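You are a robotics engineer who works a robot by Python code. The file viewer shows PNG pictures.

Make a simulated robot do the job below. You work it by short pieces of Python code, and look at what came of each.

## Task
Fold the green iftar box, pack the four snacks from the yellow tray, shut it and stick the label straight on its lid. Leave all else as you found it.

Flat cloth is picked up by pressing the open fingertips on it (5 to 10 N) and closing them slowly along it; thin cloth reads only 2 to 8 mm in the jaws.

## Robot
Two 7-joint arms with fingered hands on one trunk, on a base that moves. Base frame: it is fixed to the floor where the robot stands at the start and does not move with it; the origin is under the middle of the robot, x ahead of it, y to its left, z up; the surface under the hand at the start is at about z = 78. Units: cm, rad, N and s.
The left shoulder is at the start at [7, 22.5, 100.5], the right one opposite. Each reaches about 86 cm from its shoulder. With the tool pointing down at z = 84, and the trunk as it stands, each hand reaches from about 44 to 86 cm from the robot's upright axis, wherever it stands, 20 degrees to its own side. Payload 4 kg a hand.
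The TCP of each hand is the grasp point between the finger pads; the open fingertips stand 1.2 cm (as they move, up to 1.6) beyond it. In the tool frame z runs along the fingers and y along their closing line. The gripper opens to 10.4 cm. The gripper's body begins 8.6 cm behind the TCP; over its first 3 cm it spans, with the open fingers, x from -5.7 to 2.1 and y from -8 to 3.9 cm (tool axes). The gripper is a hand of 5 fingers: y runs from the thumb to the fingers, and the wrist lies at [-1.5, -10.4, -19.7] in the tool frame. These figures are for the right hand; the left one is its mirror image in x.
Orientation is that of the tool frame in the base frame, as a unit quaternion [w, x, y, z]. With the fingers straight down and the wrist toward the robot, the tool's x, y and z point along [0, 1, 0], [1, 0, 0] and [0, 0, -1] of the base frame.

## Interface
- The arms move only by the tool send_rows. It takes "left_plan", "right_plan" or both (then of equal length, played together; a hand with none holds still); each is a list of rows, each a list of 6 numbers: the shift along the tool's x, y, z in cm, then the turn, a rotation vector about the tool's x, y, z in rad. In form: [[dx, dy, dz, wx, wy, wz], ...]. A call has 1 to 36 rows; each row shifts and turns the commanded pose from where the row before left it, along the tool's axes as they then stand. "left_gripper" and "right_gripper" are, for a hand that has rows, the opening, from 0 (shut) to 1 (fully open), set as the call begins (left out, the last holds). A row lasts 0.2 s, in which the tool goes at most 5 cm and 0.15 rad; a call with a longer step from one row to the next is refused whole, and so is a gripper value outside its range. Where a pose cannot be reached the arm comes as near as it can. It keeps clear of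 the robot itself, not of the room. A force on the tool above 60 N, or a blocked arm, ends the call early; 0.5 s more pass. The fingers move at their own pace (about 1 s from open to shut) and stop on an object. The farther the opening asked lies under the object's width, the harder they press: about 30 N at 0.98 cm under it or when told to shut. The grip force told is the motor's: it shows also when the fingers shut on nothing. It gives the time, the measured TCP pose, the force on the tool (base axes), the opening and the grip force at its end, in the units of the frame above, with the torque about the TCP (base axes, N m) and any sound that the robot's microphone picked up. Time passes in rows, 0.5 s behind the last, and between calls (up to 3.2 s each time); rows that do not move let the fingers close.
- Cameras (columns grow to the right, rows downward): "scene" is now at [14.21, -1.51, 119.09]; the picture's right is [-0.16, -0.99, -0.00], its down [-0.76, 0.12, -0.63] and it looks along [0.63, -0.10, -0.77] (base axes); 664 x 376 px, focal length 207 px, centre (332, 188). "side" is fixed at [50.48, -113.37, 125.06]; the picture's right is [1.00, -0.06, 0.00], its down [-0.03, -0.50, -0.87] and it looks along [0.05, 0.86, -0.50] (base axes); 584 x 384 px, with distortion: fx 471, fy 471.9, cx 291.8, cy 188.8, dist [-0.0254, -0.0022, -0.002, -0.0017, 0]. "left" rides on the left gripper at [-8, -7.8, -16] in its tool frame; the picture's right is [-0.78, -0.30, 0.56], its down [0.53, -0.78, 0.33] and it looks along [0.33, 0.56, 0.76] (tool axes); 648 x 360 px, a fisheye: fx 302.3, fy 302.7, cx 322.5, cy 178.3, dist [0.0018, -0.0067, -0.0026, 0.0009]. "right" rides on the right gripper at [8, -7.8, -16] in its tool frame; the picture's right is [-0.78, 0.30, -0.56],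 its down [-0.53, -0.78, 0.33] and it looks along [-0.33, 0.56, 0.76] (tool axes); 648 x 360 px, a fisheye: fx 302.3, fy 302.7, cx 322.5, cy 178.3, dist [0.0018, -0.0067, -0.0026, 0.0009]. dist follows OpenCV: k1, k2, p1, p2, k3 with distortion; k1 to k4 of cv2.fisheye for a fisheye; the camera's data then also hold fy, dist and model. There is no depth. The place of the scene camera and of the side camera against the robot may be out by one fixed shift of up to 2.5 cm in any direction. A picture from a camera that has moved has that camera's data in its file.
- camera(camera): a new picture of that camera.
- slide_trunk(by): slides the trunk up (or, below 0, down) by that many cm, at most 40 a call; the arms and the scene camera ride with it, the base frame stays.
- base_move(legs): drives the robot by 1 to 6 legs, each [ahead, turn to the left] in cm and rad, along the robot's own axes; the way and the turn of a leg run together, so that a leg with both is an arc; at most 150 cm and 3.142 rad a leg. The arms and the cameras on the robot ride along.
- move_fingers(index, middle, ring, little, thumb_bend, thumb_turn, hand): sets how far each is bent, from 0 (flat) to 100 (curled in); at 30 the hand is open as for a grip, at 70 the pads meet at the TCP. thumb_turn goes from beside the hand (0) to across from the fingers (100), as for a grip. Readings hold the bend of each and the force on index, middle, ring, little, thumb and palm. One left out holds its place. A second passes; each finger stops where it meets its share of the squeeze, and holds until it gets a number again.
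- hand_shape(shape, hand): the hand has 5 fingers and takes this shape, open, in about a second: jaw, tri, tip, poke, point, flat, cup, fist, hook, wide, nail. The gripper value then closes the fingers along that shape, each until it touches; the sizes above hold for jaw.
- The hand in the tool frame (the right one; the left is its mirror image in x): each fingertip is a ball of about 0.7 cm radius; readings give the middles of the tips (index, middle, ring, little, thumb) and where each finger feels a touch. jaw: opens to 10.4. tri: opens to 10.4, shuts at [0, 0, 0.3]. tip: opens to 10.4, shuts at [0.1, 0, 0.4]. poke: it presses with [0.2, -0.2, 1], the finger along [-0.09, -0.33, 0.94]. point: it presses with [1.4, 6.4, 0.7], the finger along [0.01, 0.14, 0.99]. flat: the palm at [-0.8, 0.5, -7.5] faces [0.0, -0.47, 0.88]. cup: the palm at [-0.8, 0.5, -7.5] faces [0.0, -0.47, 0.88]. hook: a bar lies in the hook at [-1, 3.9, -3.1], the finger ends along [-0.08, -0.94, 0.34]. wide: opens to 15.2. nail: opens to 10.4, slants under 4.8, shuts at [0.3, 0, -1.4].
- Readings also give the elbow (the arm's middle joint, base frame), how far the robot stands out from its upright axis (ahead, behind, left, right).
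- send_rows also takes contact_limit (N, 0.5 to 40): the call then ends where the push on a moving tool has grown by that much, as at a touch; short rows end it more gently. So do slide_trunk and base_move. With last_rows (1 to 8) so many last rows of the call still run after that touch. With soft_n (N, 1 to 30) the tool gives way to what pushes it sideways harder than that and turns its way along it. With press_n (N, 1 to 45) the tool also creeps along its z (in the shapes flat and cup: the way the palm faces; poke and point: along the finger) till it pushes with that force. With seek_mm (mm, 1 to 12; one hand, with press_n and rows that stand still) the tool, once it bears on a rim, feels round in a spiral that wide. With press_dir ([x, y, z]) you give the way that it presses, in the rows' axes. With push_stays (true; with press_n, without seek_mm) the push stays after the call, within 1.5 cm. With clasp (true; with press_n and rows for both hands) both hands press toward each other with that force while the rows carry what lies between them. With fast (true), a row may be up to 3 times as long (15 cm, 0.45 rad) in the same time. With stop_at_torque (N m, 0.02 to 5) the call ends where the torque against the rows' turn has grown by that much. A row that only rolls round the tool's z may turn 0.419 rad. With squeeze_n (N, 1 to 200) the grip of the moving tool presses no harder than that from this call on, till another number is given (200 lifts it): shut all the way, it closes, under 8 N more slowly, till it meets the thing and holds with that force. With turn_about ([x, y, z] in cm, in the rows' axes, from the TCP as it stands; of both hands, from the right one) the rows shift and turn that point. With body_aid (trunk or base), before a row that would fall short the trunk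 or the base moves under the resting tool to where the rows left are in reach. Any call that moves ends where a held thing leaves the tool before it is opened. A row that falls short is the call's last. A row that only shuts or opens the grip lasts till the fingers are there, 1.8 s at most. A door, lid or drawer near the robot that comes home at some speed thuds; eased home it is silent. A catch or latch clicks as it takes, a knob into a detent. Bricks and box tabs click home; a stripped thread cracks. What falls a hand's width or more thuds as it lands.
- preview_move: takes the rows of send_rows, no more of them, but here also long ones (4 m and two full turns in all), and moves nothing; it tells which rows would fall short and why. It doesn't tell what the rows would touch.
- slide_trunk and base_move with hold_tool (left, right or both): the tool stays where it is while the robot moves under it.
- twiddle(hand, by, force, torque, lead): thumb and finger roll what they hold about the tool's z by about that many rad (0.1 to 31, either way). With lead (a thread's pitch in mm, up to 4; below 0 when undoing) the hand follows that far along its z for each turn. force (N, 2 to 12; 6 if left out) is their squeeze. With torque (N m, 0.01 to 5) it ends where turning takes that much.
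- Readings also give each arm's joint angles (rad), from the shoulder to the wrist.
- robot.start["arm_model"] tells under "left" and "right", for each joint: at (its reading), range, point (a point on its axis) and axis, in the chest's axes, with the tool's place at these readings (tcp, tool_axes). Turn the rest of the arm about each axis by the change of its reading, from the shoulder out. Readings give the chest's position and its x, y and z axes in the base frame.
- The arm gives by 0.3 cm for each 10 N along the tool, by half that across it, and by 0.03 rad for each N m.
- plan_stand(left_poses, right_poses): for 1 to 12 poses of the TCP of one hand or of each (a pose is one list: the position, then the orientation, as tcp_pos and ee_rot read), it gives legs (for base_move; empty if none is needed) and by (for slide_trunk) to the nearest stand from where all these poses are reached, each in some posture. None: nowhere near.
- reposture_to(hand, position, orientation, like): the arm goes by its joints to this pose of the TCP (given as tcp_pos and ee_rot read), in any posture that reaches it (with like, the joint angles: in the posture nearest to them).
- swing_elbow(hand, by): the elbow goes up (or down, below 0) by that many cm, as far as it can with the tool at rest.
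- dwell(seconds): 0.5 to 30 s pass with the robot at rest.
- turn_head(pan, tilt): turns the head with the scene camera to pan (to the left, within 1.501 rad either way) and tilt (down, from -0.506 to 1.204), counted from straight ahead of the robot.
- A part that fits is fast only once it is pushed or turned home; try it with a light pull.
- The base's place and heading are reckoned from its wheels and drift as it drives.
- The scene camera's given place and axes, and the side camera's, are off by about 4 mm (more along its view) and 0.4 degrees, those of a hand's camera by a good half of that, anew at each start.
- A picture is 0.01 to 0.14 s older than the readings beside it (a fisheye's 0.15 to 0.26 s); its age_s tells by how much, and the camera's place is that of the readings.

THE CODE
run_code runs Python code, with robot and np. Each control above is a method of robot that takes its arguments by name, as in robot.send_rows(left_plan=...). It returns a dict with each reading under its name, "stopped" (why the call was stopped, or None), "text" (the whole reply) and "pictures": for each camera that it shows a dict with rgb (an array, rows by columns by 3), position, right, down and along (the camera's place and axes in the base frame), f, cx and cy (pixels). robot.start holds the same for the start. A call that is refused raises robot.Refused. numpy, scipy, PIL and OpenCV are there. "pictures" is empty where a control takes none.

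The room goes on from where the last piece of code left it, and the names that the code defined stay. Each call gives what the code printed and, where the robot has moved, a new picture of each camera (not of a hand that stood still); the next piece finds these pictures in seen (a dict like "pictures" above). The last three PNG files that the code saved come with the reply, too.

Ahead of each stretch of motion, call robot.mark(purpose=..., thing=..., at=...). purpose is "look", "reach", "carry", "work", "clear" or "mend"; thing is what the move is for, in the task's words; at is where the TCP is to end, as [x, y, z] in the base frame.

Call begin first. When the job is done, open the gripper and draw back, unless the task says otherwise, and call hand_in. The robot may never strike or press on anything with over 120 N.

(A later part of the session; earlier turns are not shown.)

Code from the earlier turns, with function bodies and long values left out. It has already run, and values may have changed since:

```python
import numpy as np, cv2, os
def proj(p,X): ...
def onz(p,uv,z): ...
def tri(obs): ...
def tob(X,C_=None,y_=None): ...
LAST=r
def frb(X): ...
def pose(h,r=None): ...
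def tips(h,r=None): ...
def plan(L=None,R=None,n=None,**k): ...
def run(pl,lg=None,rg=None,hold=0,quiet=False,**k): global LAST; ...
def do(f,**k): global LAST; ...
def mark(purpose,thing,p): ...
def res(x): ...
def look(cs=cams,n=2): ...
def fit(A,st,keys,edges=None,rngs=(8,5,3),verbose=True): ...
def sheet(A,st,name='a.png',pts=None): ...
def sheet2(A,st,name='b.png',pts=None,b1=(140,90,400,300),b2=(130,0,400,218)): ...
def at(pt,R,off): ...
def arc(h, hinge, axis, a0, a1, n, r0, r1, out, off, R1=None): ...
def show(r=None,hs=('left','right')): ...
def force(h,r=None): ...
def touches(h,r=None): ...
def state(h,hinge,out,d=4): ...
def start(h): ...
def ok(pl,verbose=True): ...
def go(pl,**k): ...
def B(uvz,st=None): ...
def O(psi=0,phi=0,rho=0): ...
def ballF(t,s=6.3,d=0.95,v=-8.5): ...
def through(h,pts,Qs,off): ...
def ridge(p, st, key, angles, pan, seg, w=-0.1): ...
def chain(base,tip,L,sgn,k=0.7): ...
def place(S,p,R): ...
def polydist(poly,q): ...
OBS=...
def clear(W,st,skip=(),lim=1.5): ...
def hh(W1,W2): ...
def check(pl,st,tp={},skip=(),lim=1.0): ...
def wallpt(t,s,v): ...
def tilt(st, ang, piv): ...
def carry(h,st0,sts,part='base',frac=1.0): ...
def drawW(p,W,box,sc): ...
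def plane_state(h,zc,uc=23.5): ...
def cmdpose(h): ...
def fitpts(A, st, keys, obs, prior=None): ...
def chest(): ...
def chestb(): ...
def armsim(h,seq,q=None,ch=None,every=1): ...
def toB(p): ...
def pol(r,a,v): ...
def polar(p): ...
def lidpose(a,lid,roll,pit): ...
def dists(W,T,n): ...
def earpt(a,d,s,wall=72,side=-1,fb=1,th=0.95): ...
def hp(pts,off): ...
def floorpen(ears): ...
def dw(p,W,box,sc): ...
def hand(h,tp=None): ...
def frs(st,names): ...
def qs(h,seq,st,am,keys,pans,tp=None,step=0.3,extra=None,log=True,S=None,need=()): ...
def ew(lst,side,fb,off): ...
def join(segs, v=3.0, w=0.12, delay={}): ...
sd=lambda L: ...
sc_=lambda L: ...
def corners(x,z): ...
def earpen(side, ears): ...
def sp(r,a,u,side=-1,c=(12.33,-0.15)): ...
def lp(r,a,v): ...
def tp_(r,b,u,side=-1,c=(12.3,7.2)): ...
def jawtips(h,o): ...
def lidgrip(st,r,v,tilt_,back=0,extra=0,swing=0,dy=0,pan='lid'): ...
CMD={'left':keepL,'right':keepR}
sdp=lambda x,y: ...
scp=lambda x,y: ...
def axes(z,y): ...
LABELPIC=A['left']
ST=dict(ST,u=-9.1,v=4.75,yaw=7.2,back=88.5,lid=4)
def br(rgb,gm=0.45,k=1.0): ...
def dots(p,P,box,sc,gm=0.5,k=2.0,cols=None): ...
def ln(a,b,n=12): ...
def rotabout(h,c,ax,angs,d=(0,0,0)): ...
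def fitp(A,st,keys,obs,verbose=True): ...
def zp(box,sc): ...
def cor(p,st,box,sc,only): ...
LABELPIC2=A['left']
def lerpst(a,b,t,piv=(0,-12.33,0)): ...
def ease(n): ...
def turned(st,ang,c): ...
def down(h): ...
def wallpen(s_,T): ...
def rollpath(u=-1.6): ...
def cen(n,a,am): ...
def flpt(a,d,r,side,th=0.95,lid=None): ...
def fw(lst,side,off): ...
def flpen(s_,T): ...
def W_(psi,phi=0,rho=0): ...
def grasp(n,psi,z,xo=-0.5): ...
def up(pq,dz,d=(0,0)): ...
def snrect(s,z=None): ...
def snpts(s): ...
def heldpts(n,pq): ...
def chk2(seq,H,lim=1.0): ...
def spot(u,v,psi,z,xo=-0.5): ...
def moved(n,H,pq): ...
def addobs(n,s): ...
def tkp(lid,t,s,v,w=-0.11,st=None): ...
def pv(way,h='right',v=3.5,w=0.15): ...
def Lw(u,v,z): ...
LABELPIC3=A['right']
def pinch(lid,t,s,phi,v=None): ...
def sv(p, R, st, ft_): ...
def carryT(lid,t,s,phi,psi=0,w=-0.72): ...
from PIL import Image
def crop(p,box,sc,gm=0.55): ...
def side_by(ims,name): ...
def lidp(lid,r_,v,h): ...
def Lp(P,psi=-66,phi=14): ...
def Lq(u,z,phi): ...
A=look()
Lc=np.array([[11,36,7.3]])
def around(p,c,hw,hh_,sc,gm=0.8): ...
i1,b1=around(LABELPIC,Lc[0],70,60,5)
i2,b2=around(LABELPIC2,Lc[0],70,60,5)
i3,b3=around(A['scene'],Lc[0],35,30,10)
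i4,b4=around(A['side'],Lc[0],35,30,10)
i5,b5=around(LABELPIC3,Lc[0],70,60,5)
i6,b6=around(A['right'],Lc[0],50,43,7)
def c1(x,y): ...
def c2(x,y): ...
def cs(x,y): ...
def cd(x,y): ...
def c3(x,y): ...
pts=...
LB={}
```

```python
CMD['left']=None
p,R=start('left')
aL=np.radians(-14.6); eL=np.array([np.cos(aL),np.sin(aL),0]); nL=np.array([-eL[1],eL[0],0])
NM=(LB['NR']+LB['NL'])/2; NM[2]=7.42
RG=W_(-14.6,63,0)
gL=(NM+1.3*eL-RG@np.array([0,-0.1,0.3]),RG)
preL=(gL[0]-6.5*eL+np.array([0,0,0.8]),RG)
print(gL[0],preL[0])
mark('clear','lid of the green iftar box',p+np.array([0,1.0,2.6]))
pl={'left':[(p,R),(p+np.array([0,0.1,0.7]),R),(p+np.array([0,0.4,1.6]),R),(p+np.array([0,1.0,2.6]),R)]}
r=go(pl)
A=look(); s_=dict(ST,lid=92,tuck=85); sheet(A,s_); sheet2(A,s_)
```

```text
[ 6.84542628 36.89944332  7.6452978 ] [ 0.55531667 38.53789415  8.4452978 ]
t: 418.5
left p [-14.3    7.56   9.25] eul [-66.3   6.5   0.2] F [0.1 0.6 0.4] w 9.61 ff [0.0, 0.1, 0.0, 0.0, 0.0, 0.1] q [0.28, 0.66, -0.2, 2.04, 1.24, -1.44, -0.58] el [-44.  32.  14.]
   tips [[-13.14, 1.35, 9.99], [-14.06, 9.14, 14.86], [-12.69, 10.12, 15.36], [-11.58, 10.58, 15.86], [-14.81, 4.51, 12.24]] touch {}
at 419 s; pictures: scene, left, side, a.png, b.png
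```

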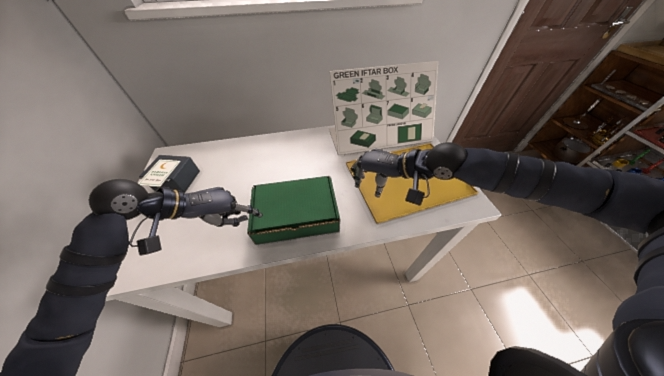

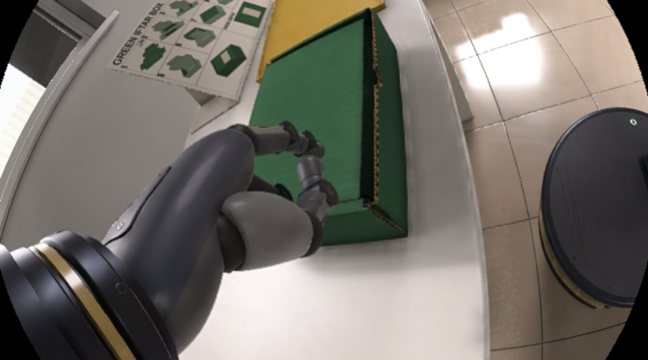

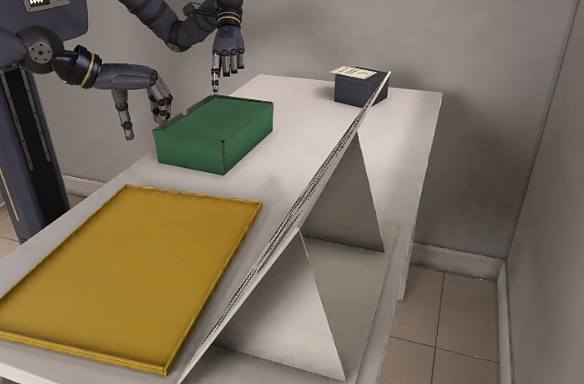

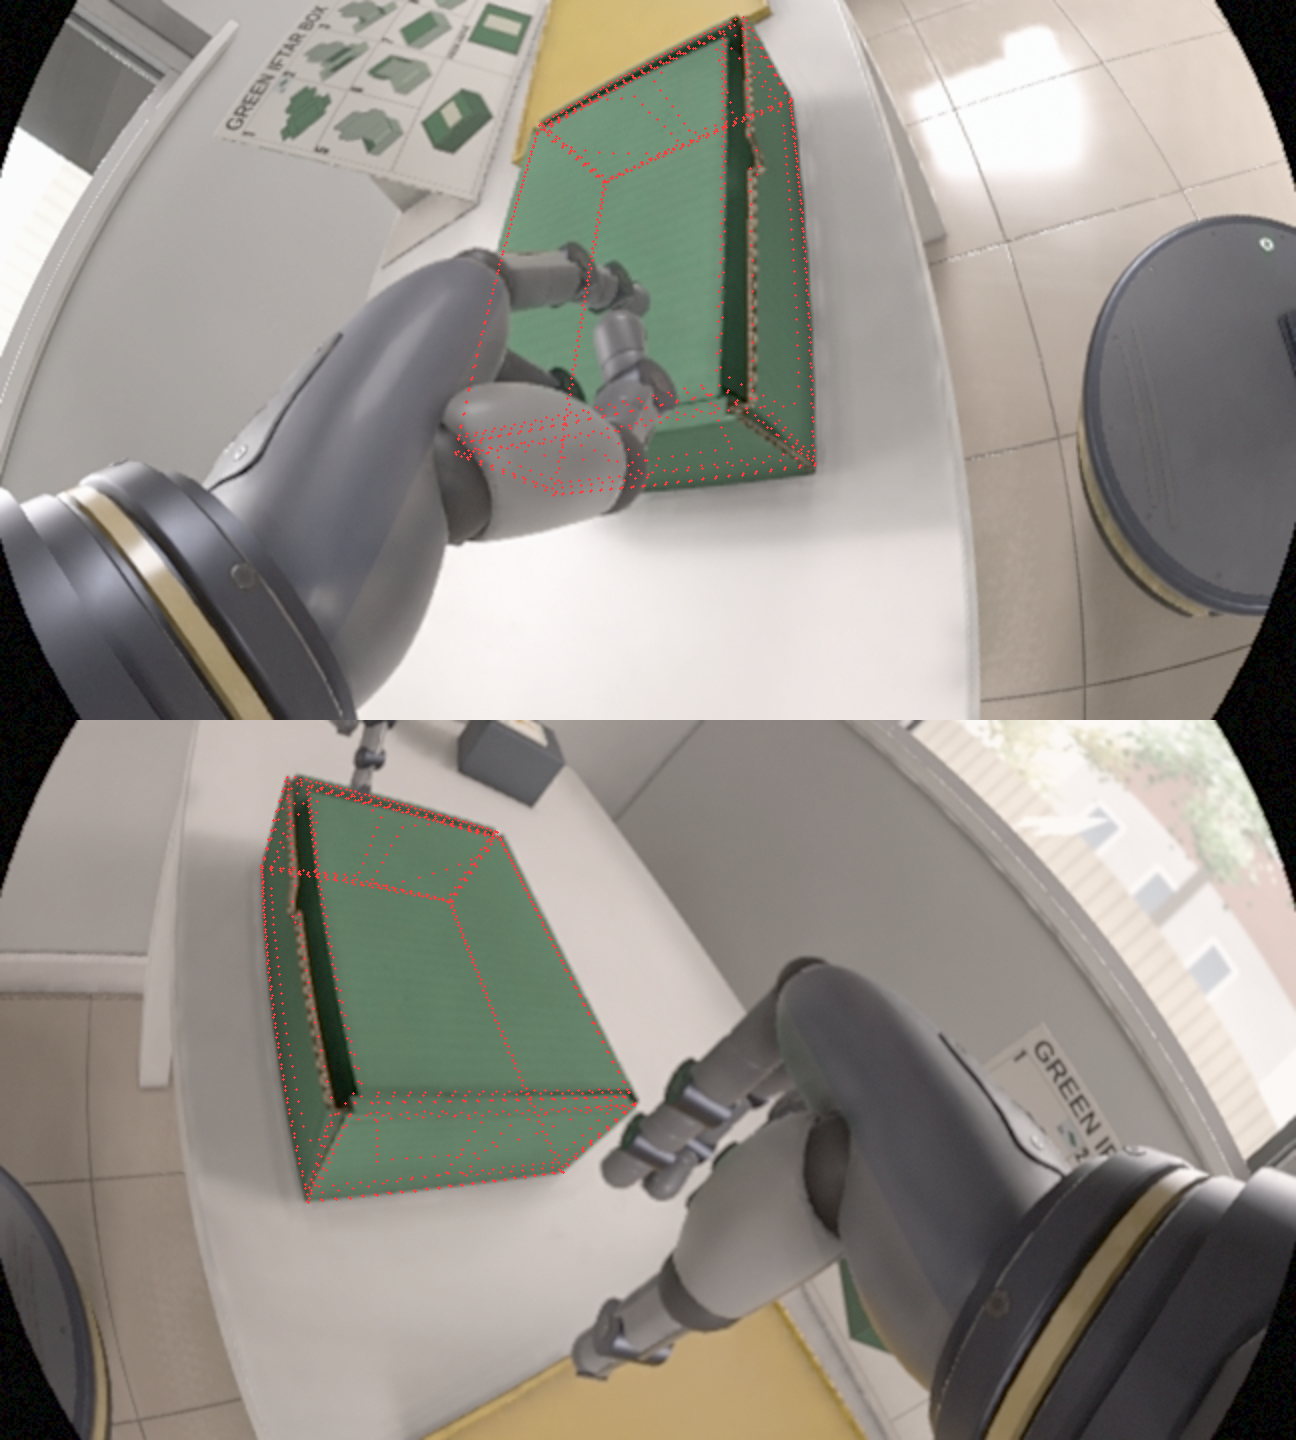

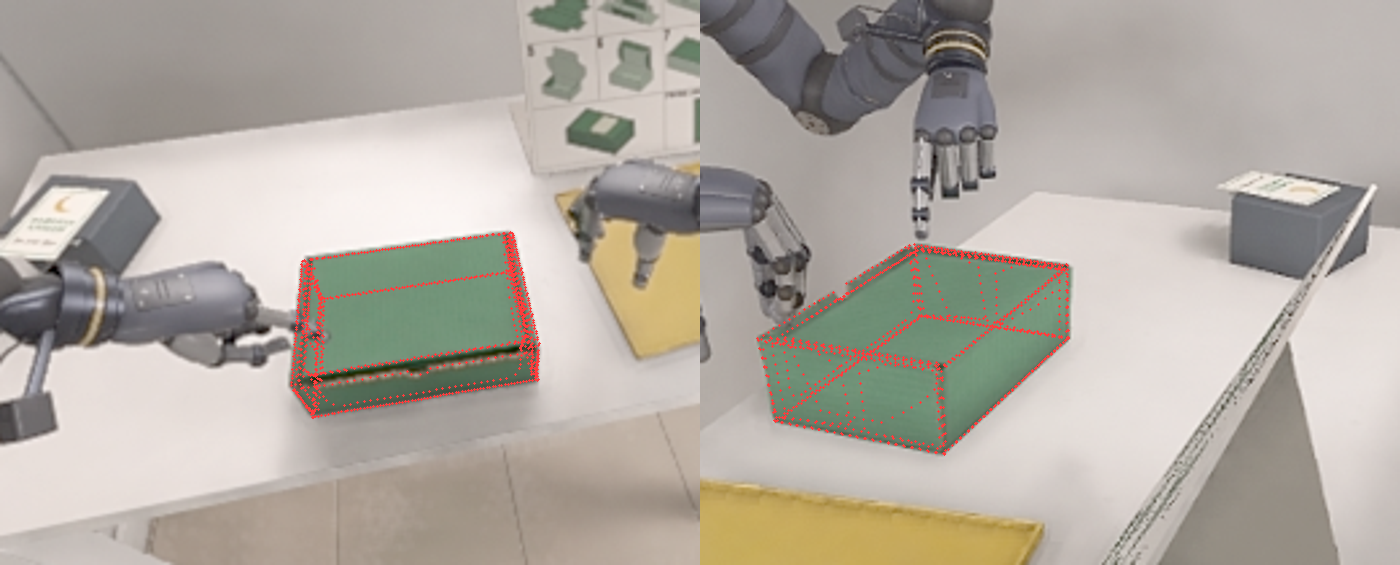

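```python
ST.update(lid=93)
print(OBS.keys() if isinstance(OBS,dict) else OBS)
wl=[(np.array([-11.5,16,12.0]),W_(-52,22,0)),(np.array([-5,31,11.5]),W_(-27,49,0)),preL]
pl=plan(L=wl,v=3.5)
check(pl,ST,lim=2.0)
q=armsim('left',pl['left'],every=3)
q=armsim('left',[gL],q=q)
tpT=jawtips('left',1.0)
print(clear(place(hand('left',tpT),*preL),ST,(),3.0))
print(clear(place(hand('left',jawtips('left',0.25)),*gL),ST,(),3.0))
t=pv([start('left')]+wl+[gL],h='left')
```

```text
dict_keys(['disp', 'label', 'tray', 'halwa', 'dates', 'table', 'cutlets', 'sherbet'])
0 [0.28, 0.66, -0.19, 2.04, 1.25, -1.44, -0.58] err 0.0 sw 37.1 el [-43.  32.  14.] wr [-18.  20.  28.]
3 [0.13, 0.7, 0.05, 2.01, 1.37, -1.32, -0.65] err 0.0 sw 37.6 el [-47.  33.  14.] wr [-20.  27.  27.]
6 [-0.02, 0.63, 0.32, 1.9, 1.5, -1.16, -0.84] err 0.0 sw 40.6 el [-51.  32.  12.] wr [-22.  35.  24.]
9 [-0.01, 0.5, 0.51, 1.69, 1.64, -1.04, -1.1] err 0.0 sw 45.5 el [-51.  28.  10.] wr [-24.  41.  18.]
12 [0.13, 0.39, 0.62, 1.39, 1.79, -0.99, -1.43] err 0.0 sw 51.6 el [-47.  25.   9.] wr [-22.  44.  12.]
14 [0.25, 0.36, 0.68, 1.16, 1.87, -1.01, -1.66] err 0.0 sw 55.7 el [-43.  24.  10.] wr [-21.  46.   8.]
0 [0.44, 0.36, 0.61, 0.93, 1.85, -0.98, -1.79] err 0.0 sw 59.0 el [-38.  24.  12.] wr [-14.  44.   7.]
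{'table': (2.6, 'thumb')}
{'disp': (1.0, 'middle'), 'label': (-0.9, 'thumb')}
14 every row is in reach
left fingertips at the last pose, as now bent (base frame): [[72.5, 16.1, 91.8], [67.6, 23.2, 88.2], [68.1, 24.9, 88.2], [68.7, 26.0, 88.5], [69.3, 18.4, 90.1]]
at 419 s; pictures: scene, side
```

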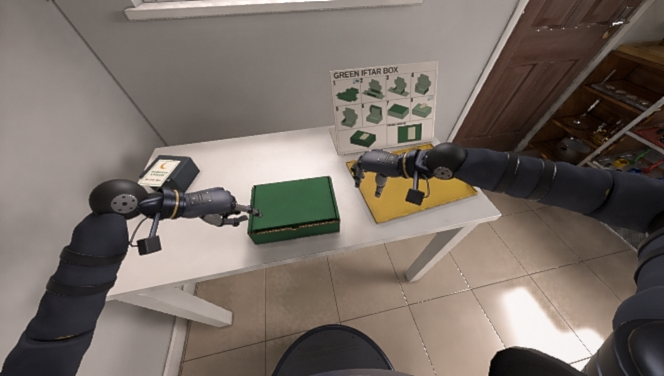

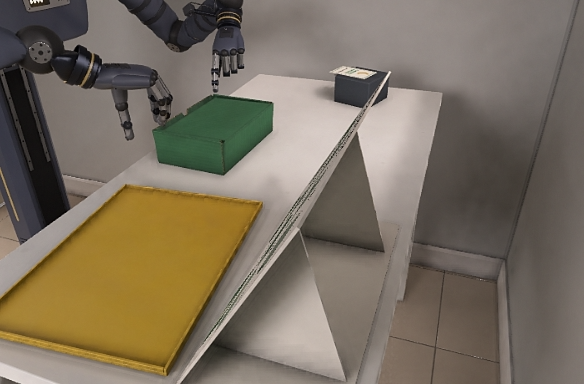

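```python
zt=frb(np.array([0,0,-0.3]))[2]
for uv in [(153,148),(105,298)]: print('table',tob(onz(A['scene'],uv,zt)).round(1))
for uv in [(188,316),(171,375)]: print('floor',tob(onz(A['scene'],uv,0)).round(1))
print(OBS['table'])
```

```text
table [36.4 51.2 -0.3]
table [-23.9  41.1  -0.3]
floor [-12.7  64.6 -78.4]
floor [-37.4  66.1 -78.4]
([(-24, 46), (-20, -70), (41, -68), (35, 48)], -0.3)
at 419 s; pictures: none, as the robot has not moved
```

```python
mark('reach','label',gL[0])
r=go(pl)
c=dict(CMD); do('hand_shape',shape='tri',hand='left'); CMD.update(c)
show(hs=('left',)); print(LAST['left_fingertips'])
A=look()
LP=[NM+0*eL+3.68*nL,NM-3.68*nL,NM+11.43*eL-3.68*nL,NM+11.43*eL+3.68*nL]
def outline(P,n=14): return [P[i]+(P[(i+1)%len(P)]-P[i])*t for i in range(len(P)) for t in np.linspace(0,1,n,endpoint=False)]
Image.fromarray(dots(A['left'],[outline(LP),[LB['barRf'],LB['barRb'],LB['dNR']]],(150,60,500,300),4,gm=0.7,k=1.2)).save('c.png')
```

```text
t: 421.9
left p [ 0.55 38.57  8.68] eul [-14.4  62.9   0.2] F [-0.2 -0.2  0.1] w 9.61 ff [0.1, 0.0, 0.0, 0.1, 0.0, 0.0] q [0.25, 0.35, 0.69, 1.18, 1.86, -1.0, -1.65] el [-43.  24.   9.]
   tips [[2.89, 36.48, 14.21], [-4.48, 40.75, 10.66], [-4.65, 42.5, 10.65], [-4.74, 43.77, 10.95], [-0.9, 37.19, 12.49]] touch {}
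t: 422.8
left p [ 0.57 38.54  8.63] eul [-14.4  62.9   0.2] F [-0.6 -0.1 -0.3] w 9.62 ff [0.0, 0.0, 0.1, 0.0, 0.0, 0.0] q [0.25, 0.35, 0.69, 1.18, 1.86, -1.0, -1.65] el [-43.  24.   9.]
   tips [[3.15, 36.82, 13.75], [3.71, 38.61, 13.36], [-4.02, 42.3, 10.46], [-4.39, 43.51, 10.75], [-1.64, 39.03, 3.56]] touch {}
[[-1.0, 5.89, 0.27], [0.87, 5.59, 0.54], [2.51, -0.83, -5.62], [3.59, -0.88, -6.34], [-0.1, -5.55, 0.29]]
at 424 s; pictures: scene, left, side, c.png
```

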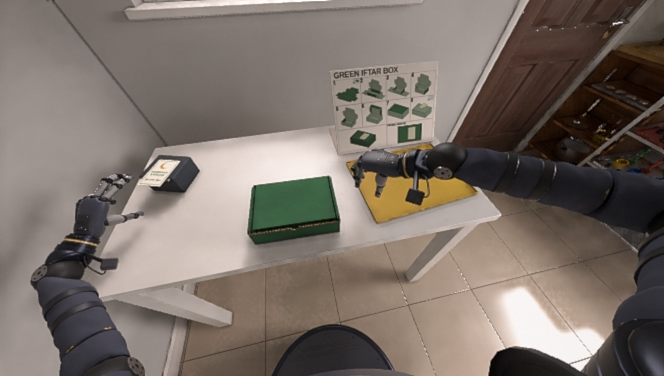

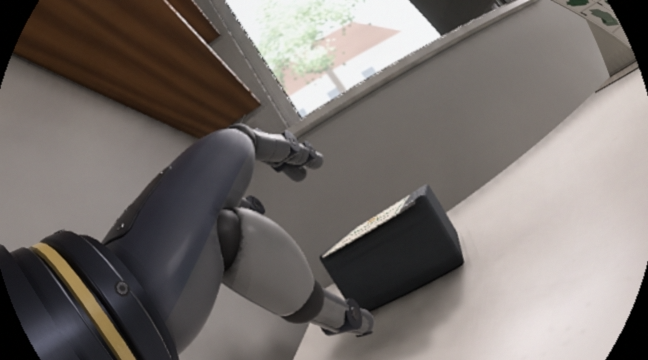

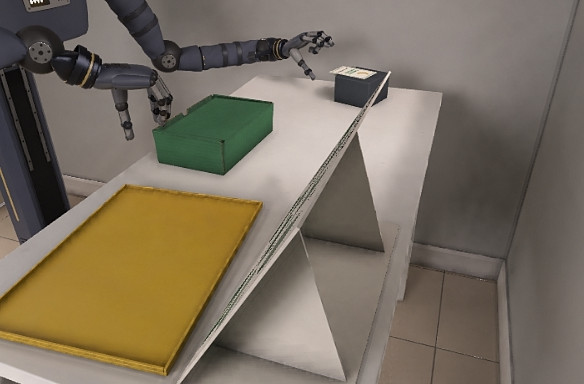

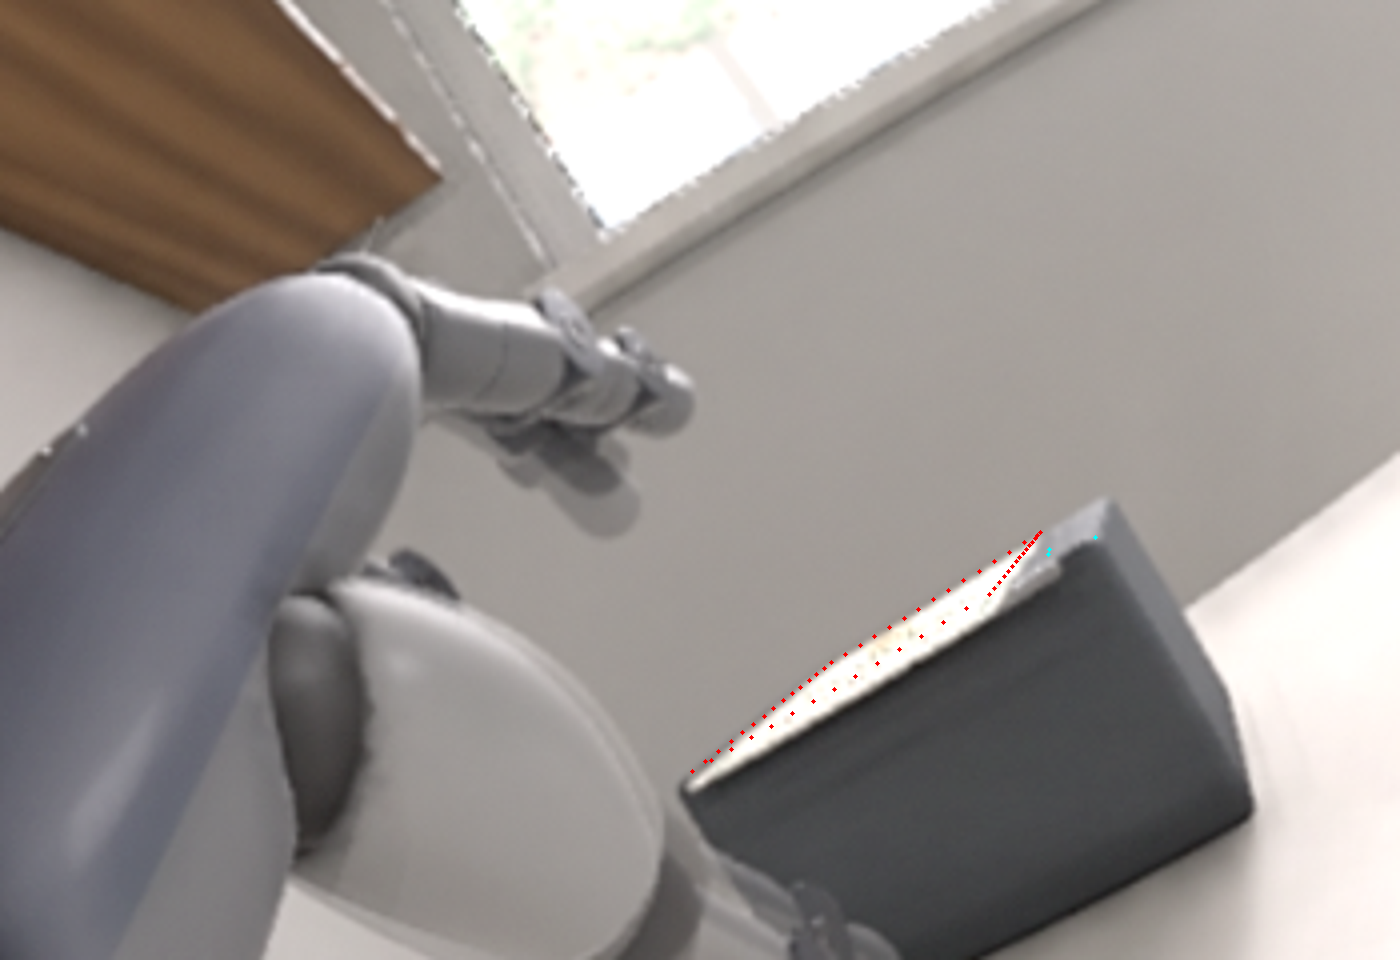

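```python
side_by([crop(A['left'],(310,175,440,270),10,0.9)],'c.png')
def c6(x,y): return (A['left'],(150+x/4-0.5,60+y/4-0.5))
for k,o in {'NR':[c1(238,683),c2(1101,548),c6(988,612)],'NL':[c2(867,287),c6(688,790)],'FR':[c1(722,155),c2(1478,190),c3(545,275),c6(1040,537)],'barRf':[c1(385,607),c2(1230,497),c6(1057,573)]}.items():
    X,e=tri(o); print(k,tob(X).round(2),e)
```

```text
NR [ 4.96 33.76  7.16] [0.08, 0.11, 0.04]
NL [ 7.02 41.03  7.09] [0.06, 0.06]
FR [15.92 30.85  7.3 ] [0.14, 0.12, 0.01, 0.04]
barRf [ 7.03 32.01  6.91] [0.12, 0.13, 0.03]
at 424 s; pictures: c.png
```

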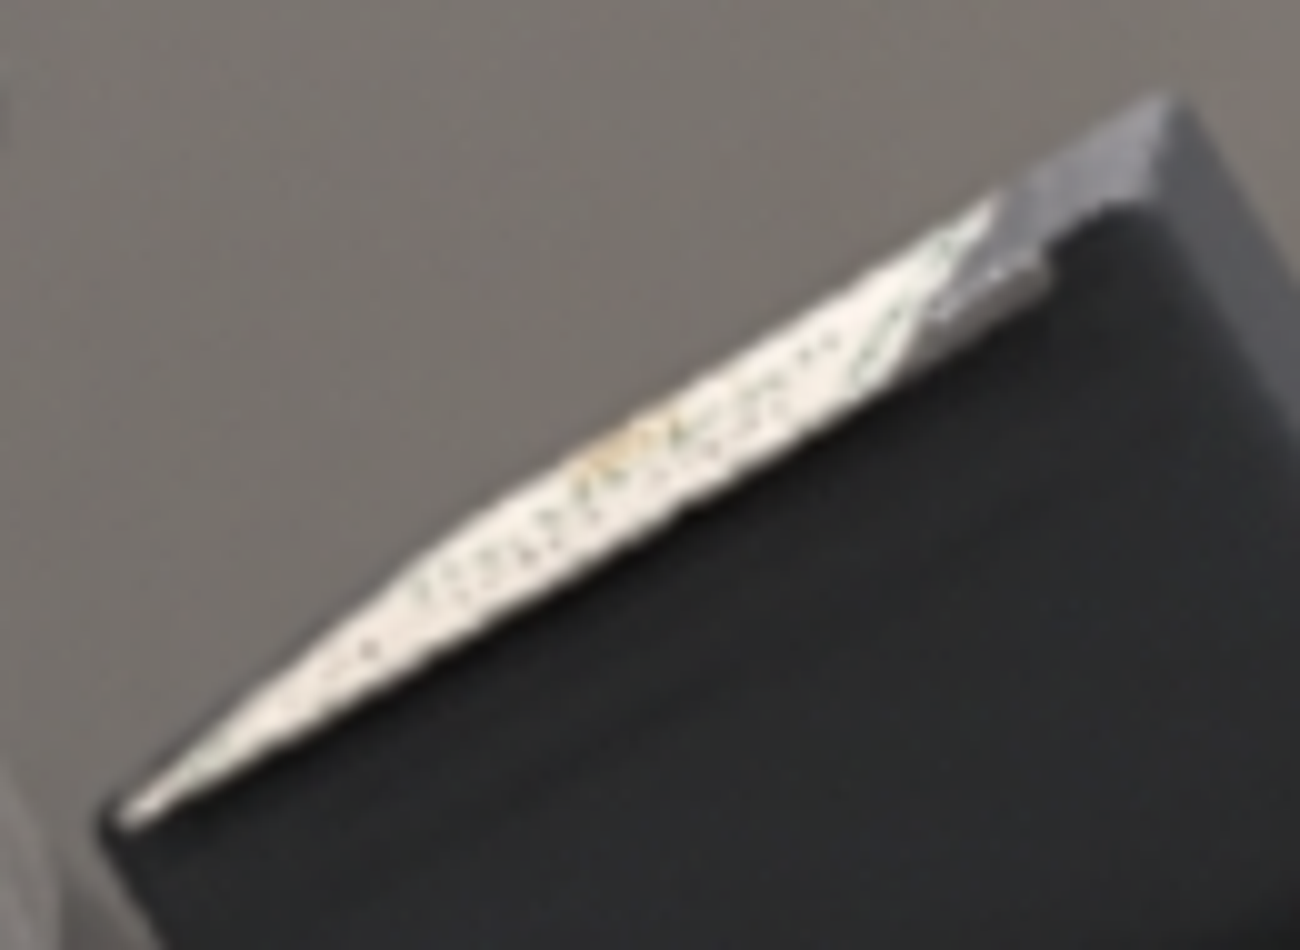

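```python
aL=np.radians(-14.9); eL=np.array([np.cos(aL),np.sin(aL),0]); nL=np.array([-eL[1],eL[0],0])
NM=np.array([5.98,37.38,7.15])
RG=W_(-14.9,63,0)
err=pose('left')[0]-start('left')[0]; print(err)
gL=(NM+1.25*eL-RG@np.array([0,-0.1,0.3])-np.array([0,0,0.12]),RG)
r=go(plan(L=[(gL[0]-2.5*eL+np.array([0,0,0.1]),RG),gL],v=1.4),lg=0.25)
print(LAST['left_fingertips'])
tp=tips('left'); print('along,side,z',np.c_[(tp-NM)@eL,(tp-NM)@nL,tp[:,2]-NM[2]].round(2).tolist())
A=look()
LP=[NM+3.72*nL,NM-3.72*nL,NM+11.4*eL-3.72*nL,NM+11.4*eL+3.72*nL]
Image.fromarray(dots(A['left'],[outline(LP),list(tp)],(200,110,480,300),5,gm=0.7,k=1.0)).save('c.png')
```

```text
[0.01755982 0.00136024 0.1847022 ]
t: 427.4
left p [ 7.07 37.2   7.53] eul [-14.9  63.    0.4] F [-0.4 -0.2 -0.4] w 2.58 ff [0.0, 0.0, 0.1, 0.1, 0.0, 0.1] q [0.46, 0.36, 0.63, 0.9, 1.83, -1.0, -1.8] el [-38.  25.  12.]
   tips [[8.01, 36.02, 9.14], [8.49, 37.72, 9.17], [2.63, 41.02, 9.44], [2.27, 42.27, 9.53], [6.36, 37.4, 5.54]] touch {}
[[-0.89, 1.99, 0.35], [0.87, 2.02, 0.36], [2.55, -0.71, -5.56], [3.67, -0.94, -6.19], [-0.01, -2.11, 0.25]]
along,side,z [[2.32, -0.79, 1.99], [2.34, 0.97, 2.02], [-4.17, 2.65, 2.29], [-4.84, 3.77, 2.38], [0.36, 0.11, -1.61]]
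at 427 s; pictures: scene, left, side, c.png
```

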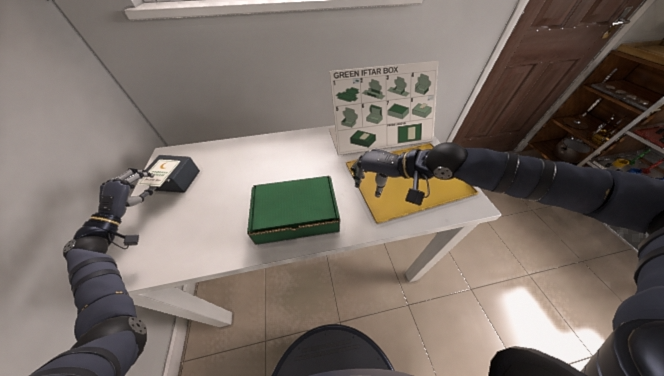

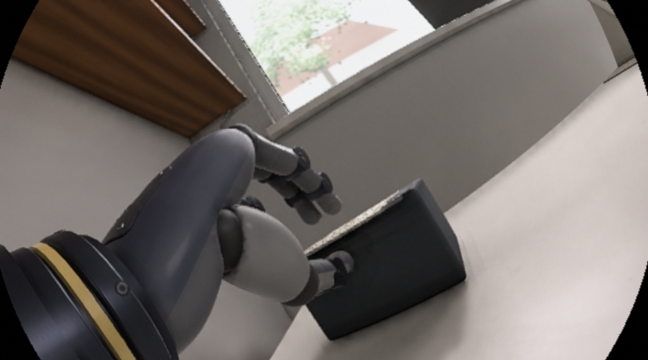

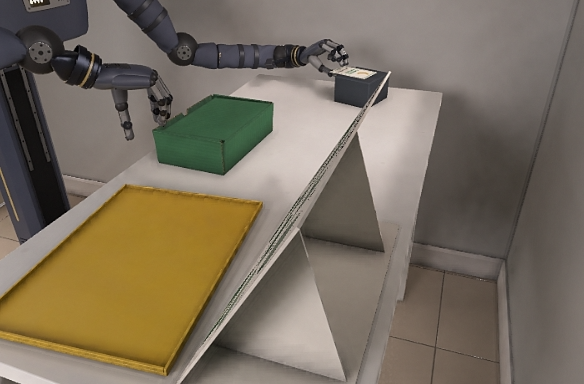

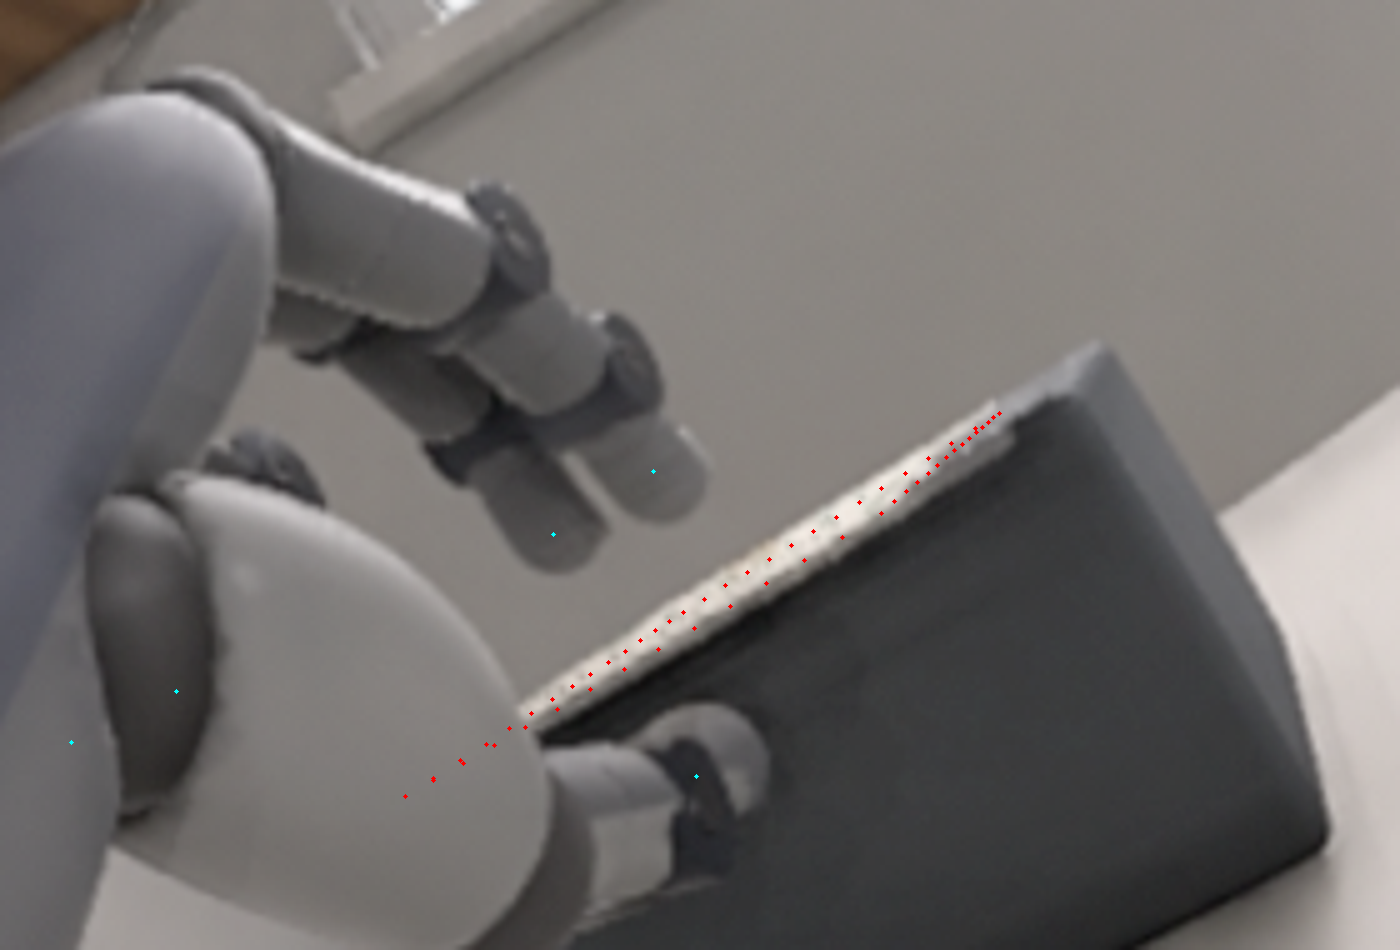

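```python
r=run({'left':[gL]*5},lg=0.0,squeeze_n=8)
print(LAST['left_fingertips'])
tp=tips('left'); print('along,side,z',np.c_[(tp-NM)@eL,(tp-NM)@nL,tp[:,2]-NM[2]].round(2).tolist())
A=look()
Image.fromarray(dots(A['left'],[outline(LP),list(tp)],(200,110,480,300),5,gm=0.7,k=1.0)).save('c.png')
side_by([crop(A['scene'],b3,10,0.8),crop(A['side'],b4,10,0.8)],'d.png')
```

```text
t: 429.7
left p [ 7.   37.16  7.45] eul [-15.   62.9   0.3] F [ 0.3 -0.1  1.1] w 0.01 ff [4.1, 3.8, 0.0, 0.0, 5.4, 0.0] q [0.46, 0.36, 0.63, 0.9, 1.83, -1.0, -1.8] el [-38.  25.  12.]
   tips [[7.38, 36.09, 7.91], [7.89, 37.87, 7.89], [1.85, 41.14, 9.86], [1.68, 42.3, 10.03], [6.97, 37.19, 6.78]] touch {0: [7.36, 36.13, 7.32], 1: [7.87, 37.92, 7.37], 4: [6.87, 37.24, 7.38]}
[[-0.93, 0.71, 0.36], [0.92, 0.69, 0.4], [2.52, -0.6, -6.44], [3.6, -0.66, -6.93], [0.02, -0.61, 0.27]]
along,side,z [[1.69, -0.88, 0.76], [1.72, 0.97, 0.74], [-4.96, 2.57, 2.71], [-5.42, 3.65, 2.88], [1.01, 0.07, -0.37]]
at 430 s; pictures: scene, left, side, c.png, d.png
```

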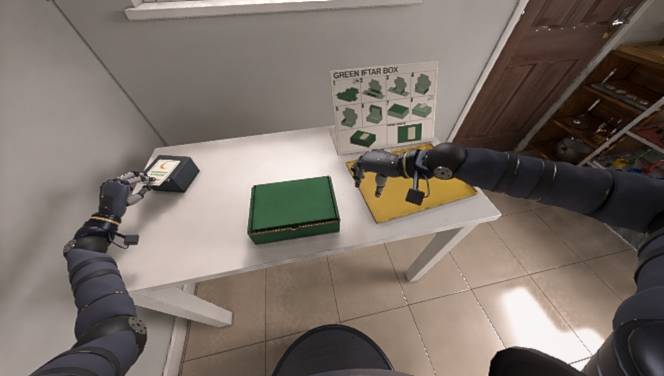

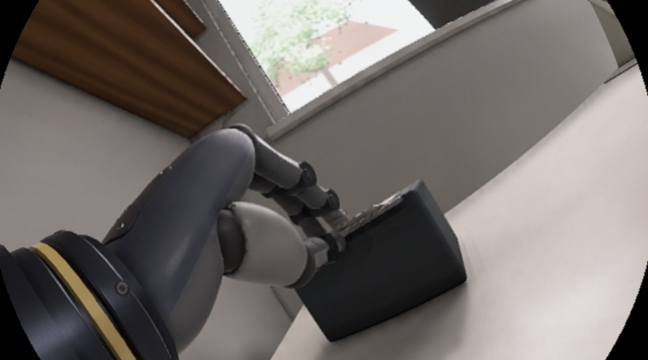

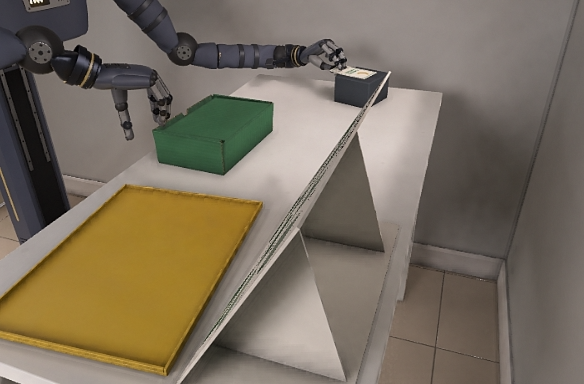

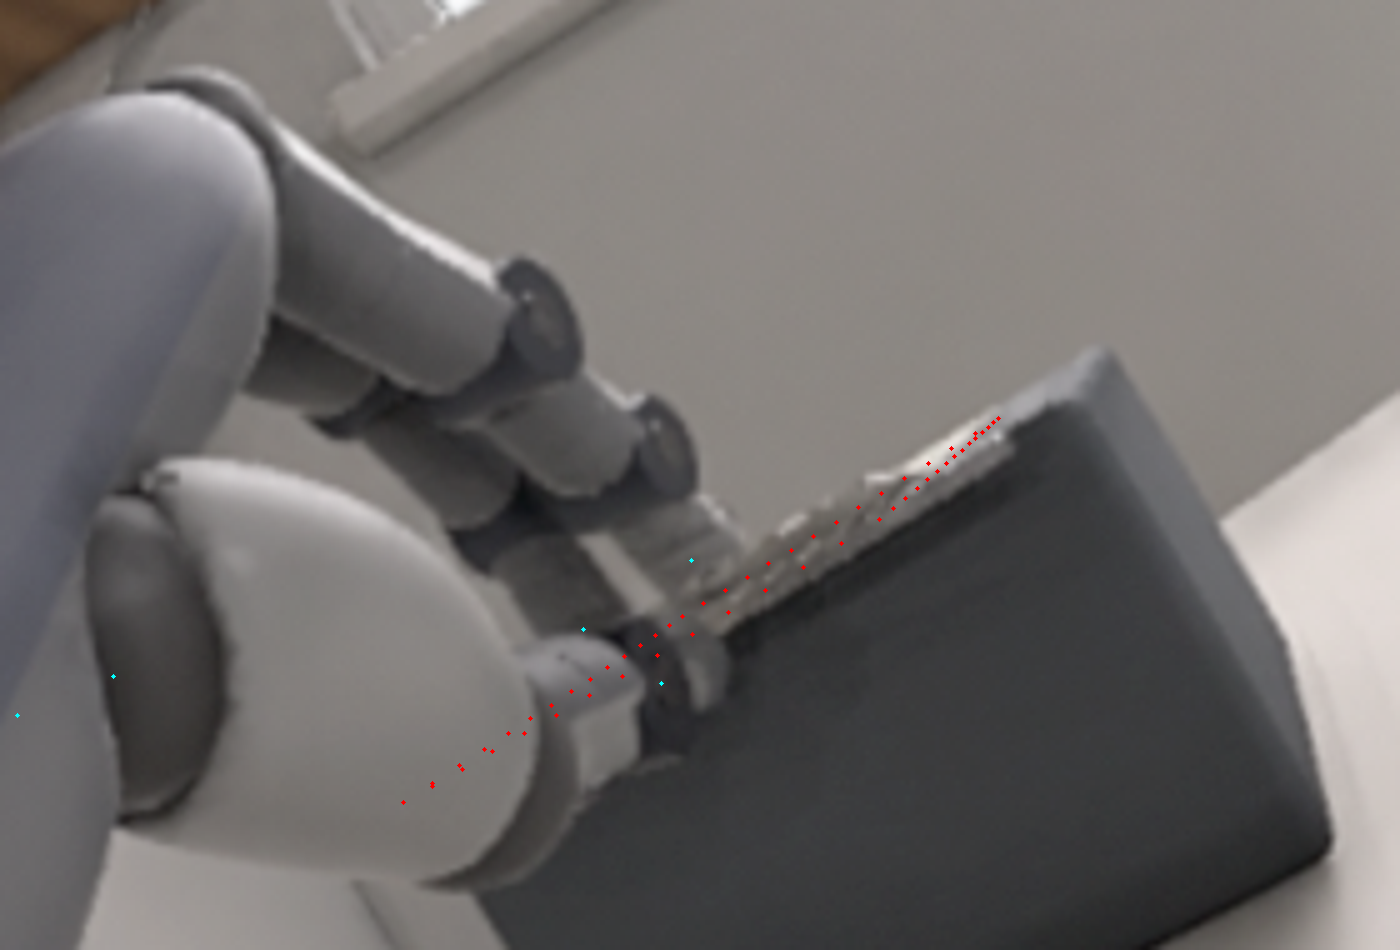

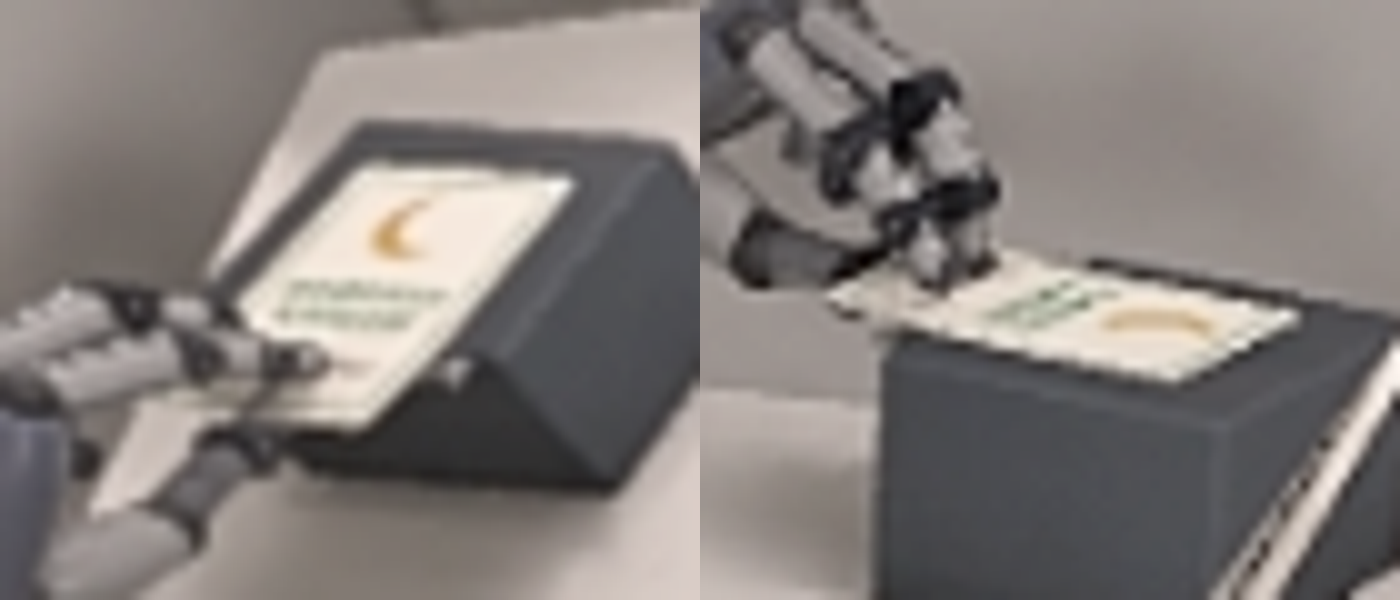

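```python
dP=eL*np.sin(np.radians(24))+np.array([0,0,np.cos(np.radians(24))])
pinL=np.array([0,0.05,0.35]); PL0=gL[0]+RG@pinL
def peel(d,phi): R=W_(-14.9,phi,0); return (PL0+d*dP-R@pinL,R)
mark('carry','label',B((-4.2,-1.9,9.0)))
pl={'left':[gL]+[peel(d,63-2.0*d) for d in np.arange(0.5,3.01,0.5)]}
r=go(pl,contact_limit=4.5)
A=look()
side_by([crop(A['left'],(230,110,480,300),5,0.7)],'c.png')
side_by([crop(A['scene'],b3,10,0.8),crop(A['side'],b4,10,0.8)],'d.png')
```

```text
t: 431.2
left p [ 8.35 36.86 10.11] eul [-15.   56.9   0.6] F [-0.5 -0.2  1. ] w 0.01 ff [3.3, 3.1, 0.0, 0.1, 7.1, 0.1] q [0.45, 0.4, 0.52, 1.04, 1.7, -0.9, -1.56] el [-38.  25.  12.]
   tips [[8.77, 35.81, 10.39], [9.27, 37.55, 10.48], [3.51, 40.76, 13.29], [3.31, 42.05, 13.64], [8.35, 36.96, 9.54]] touch {0: [8.43, 35.88, 10.0], 1: [8.88, 37.66, 10.04], 4: [8.6, 36.84, 10.03]}
at 431 s; pictures: scene, left, side, c.png, d.png
```

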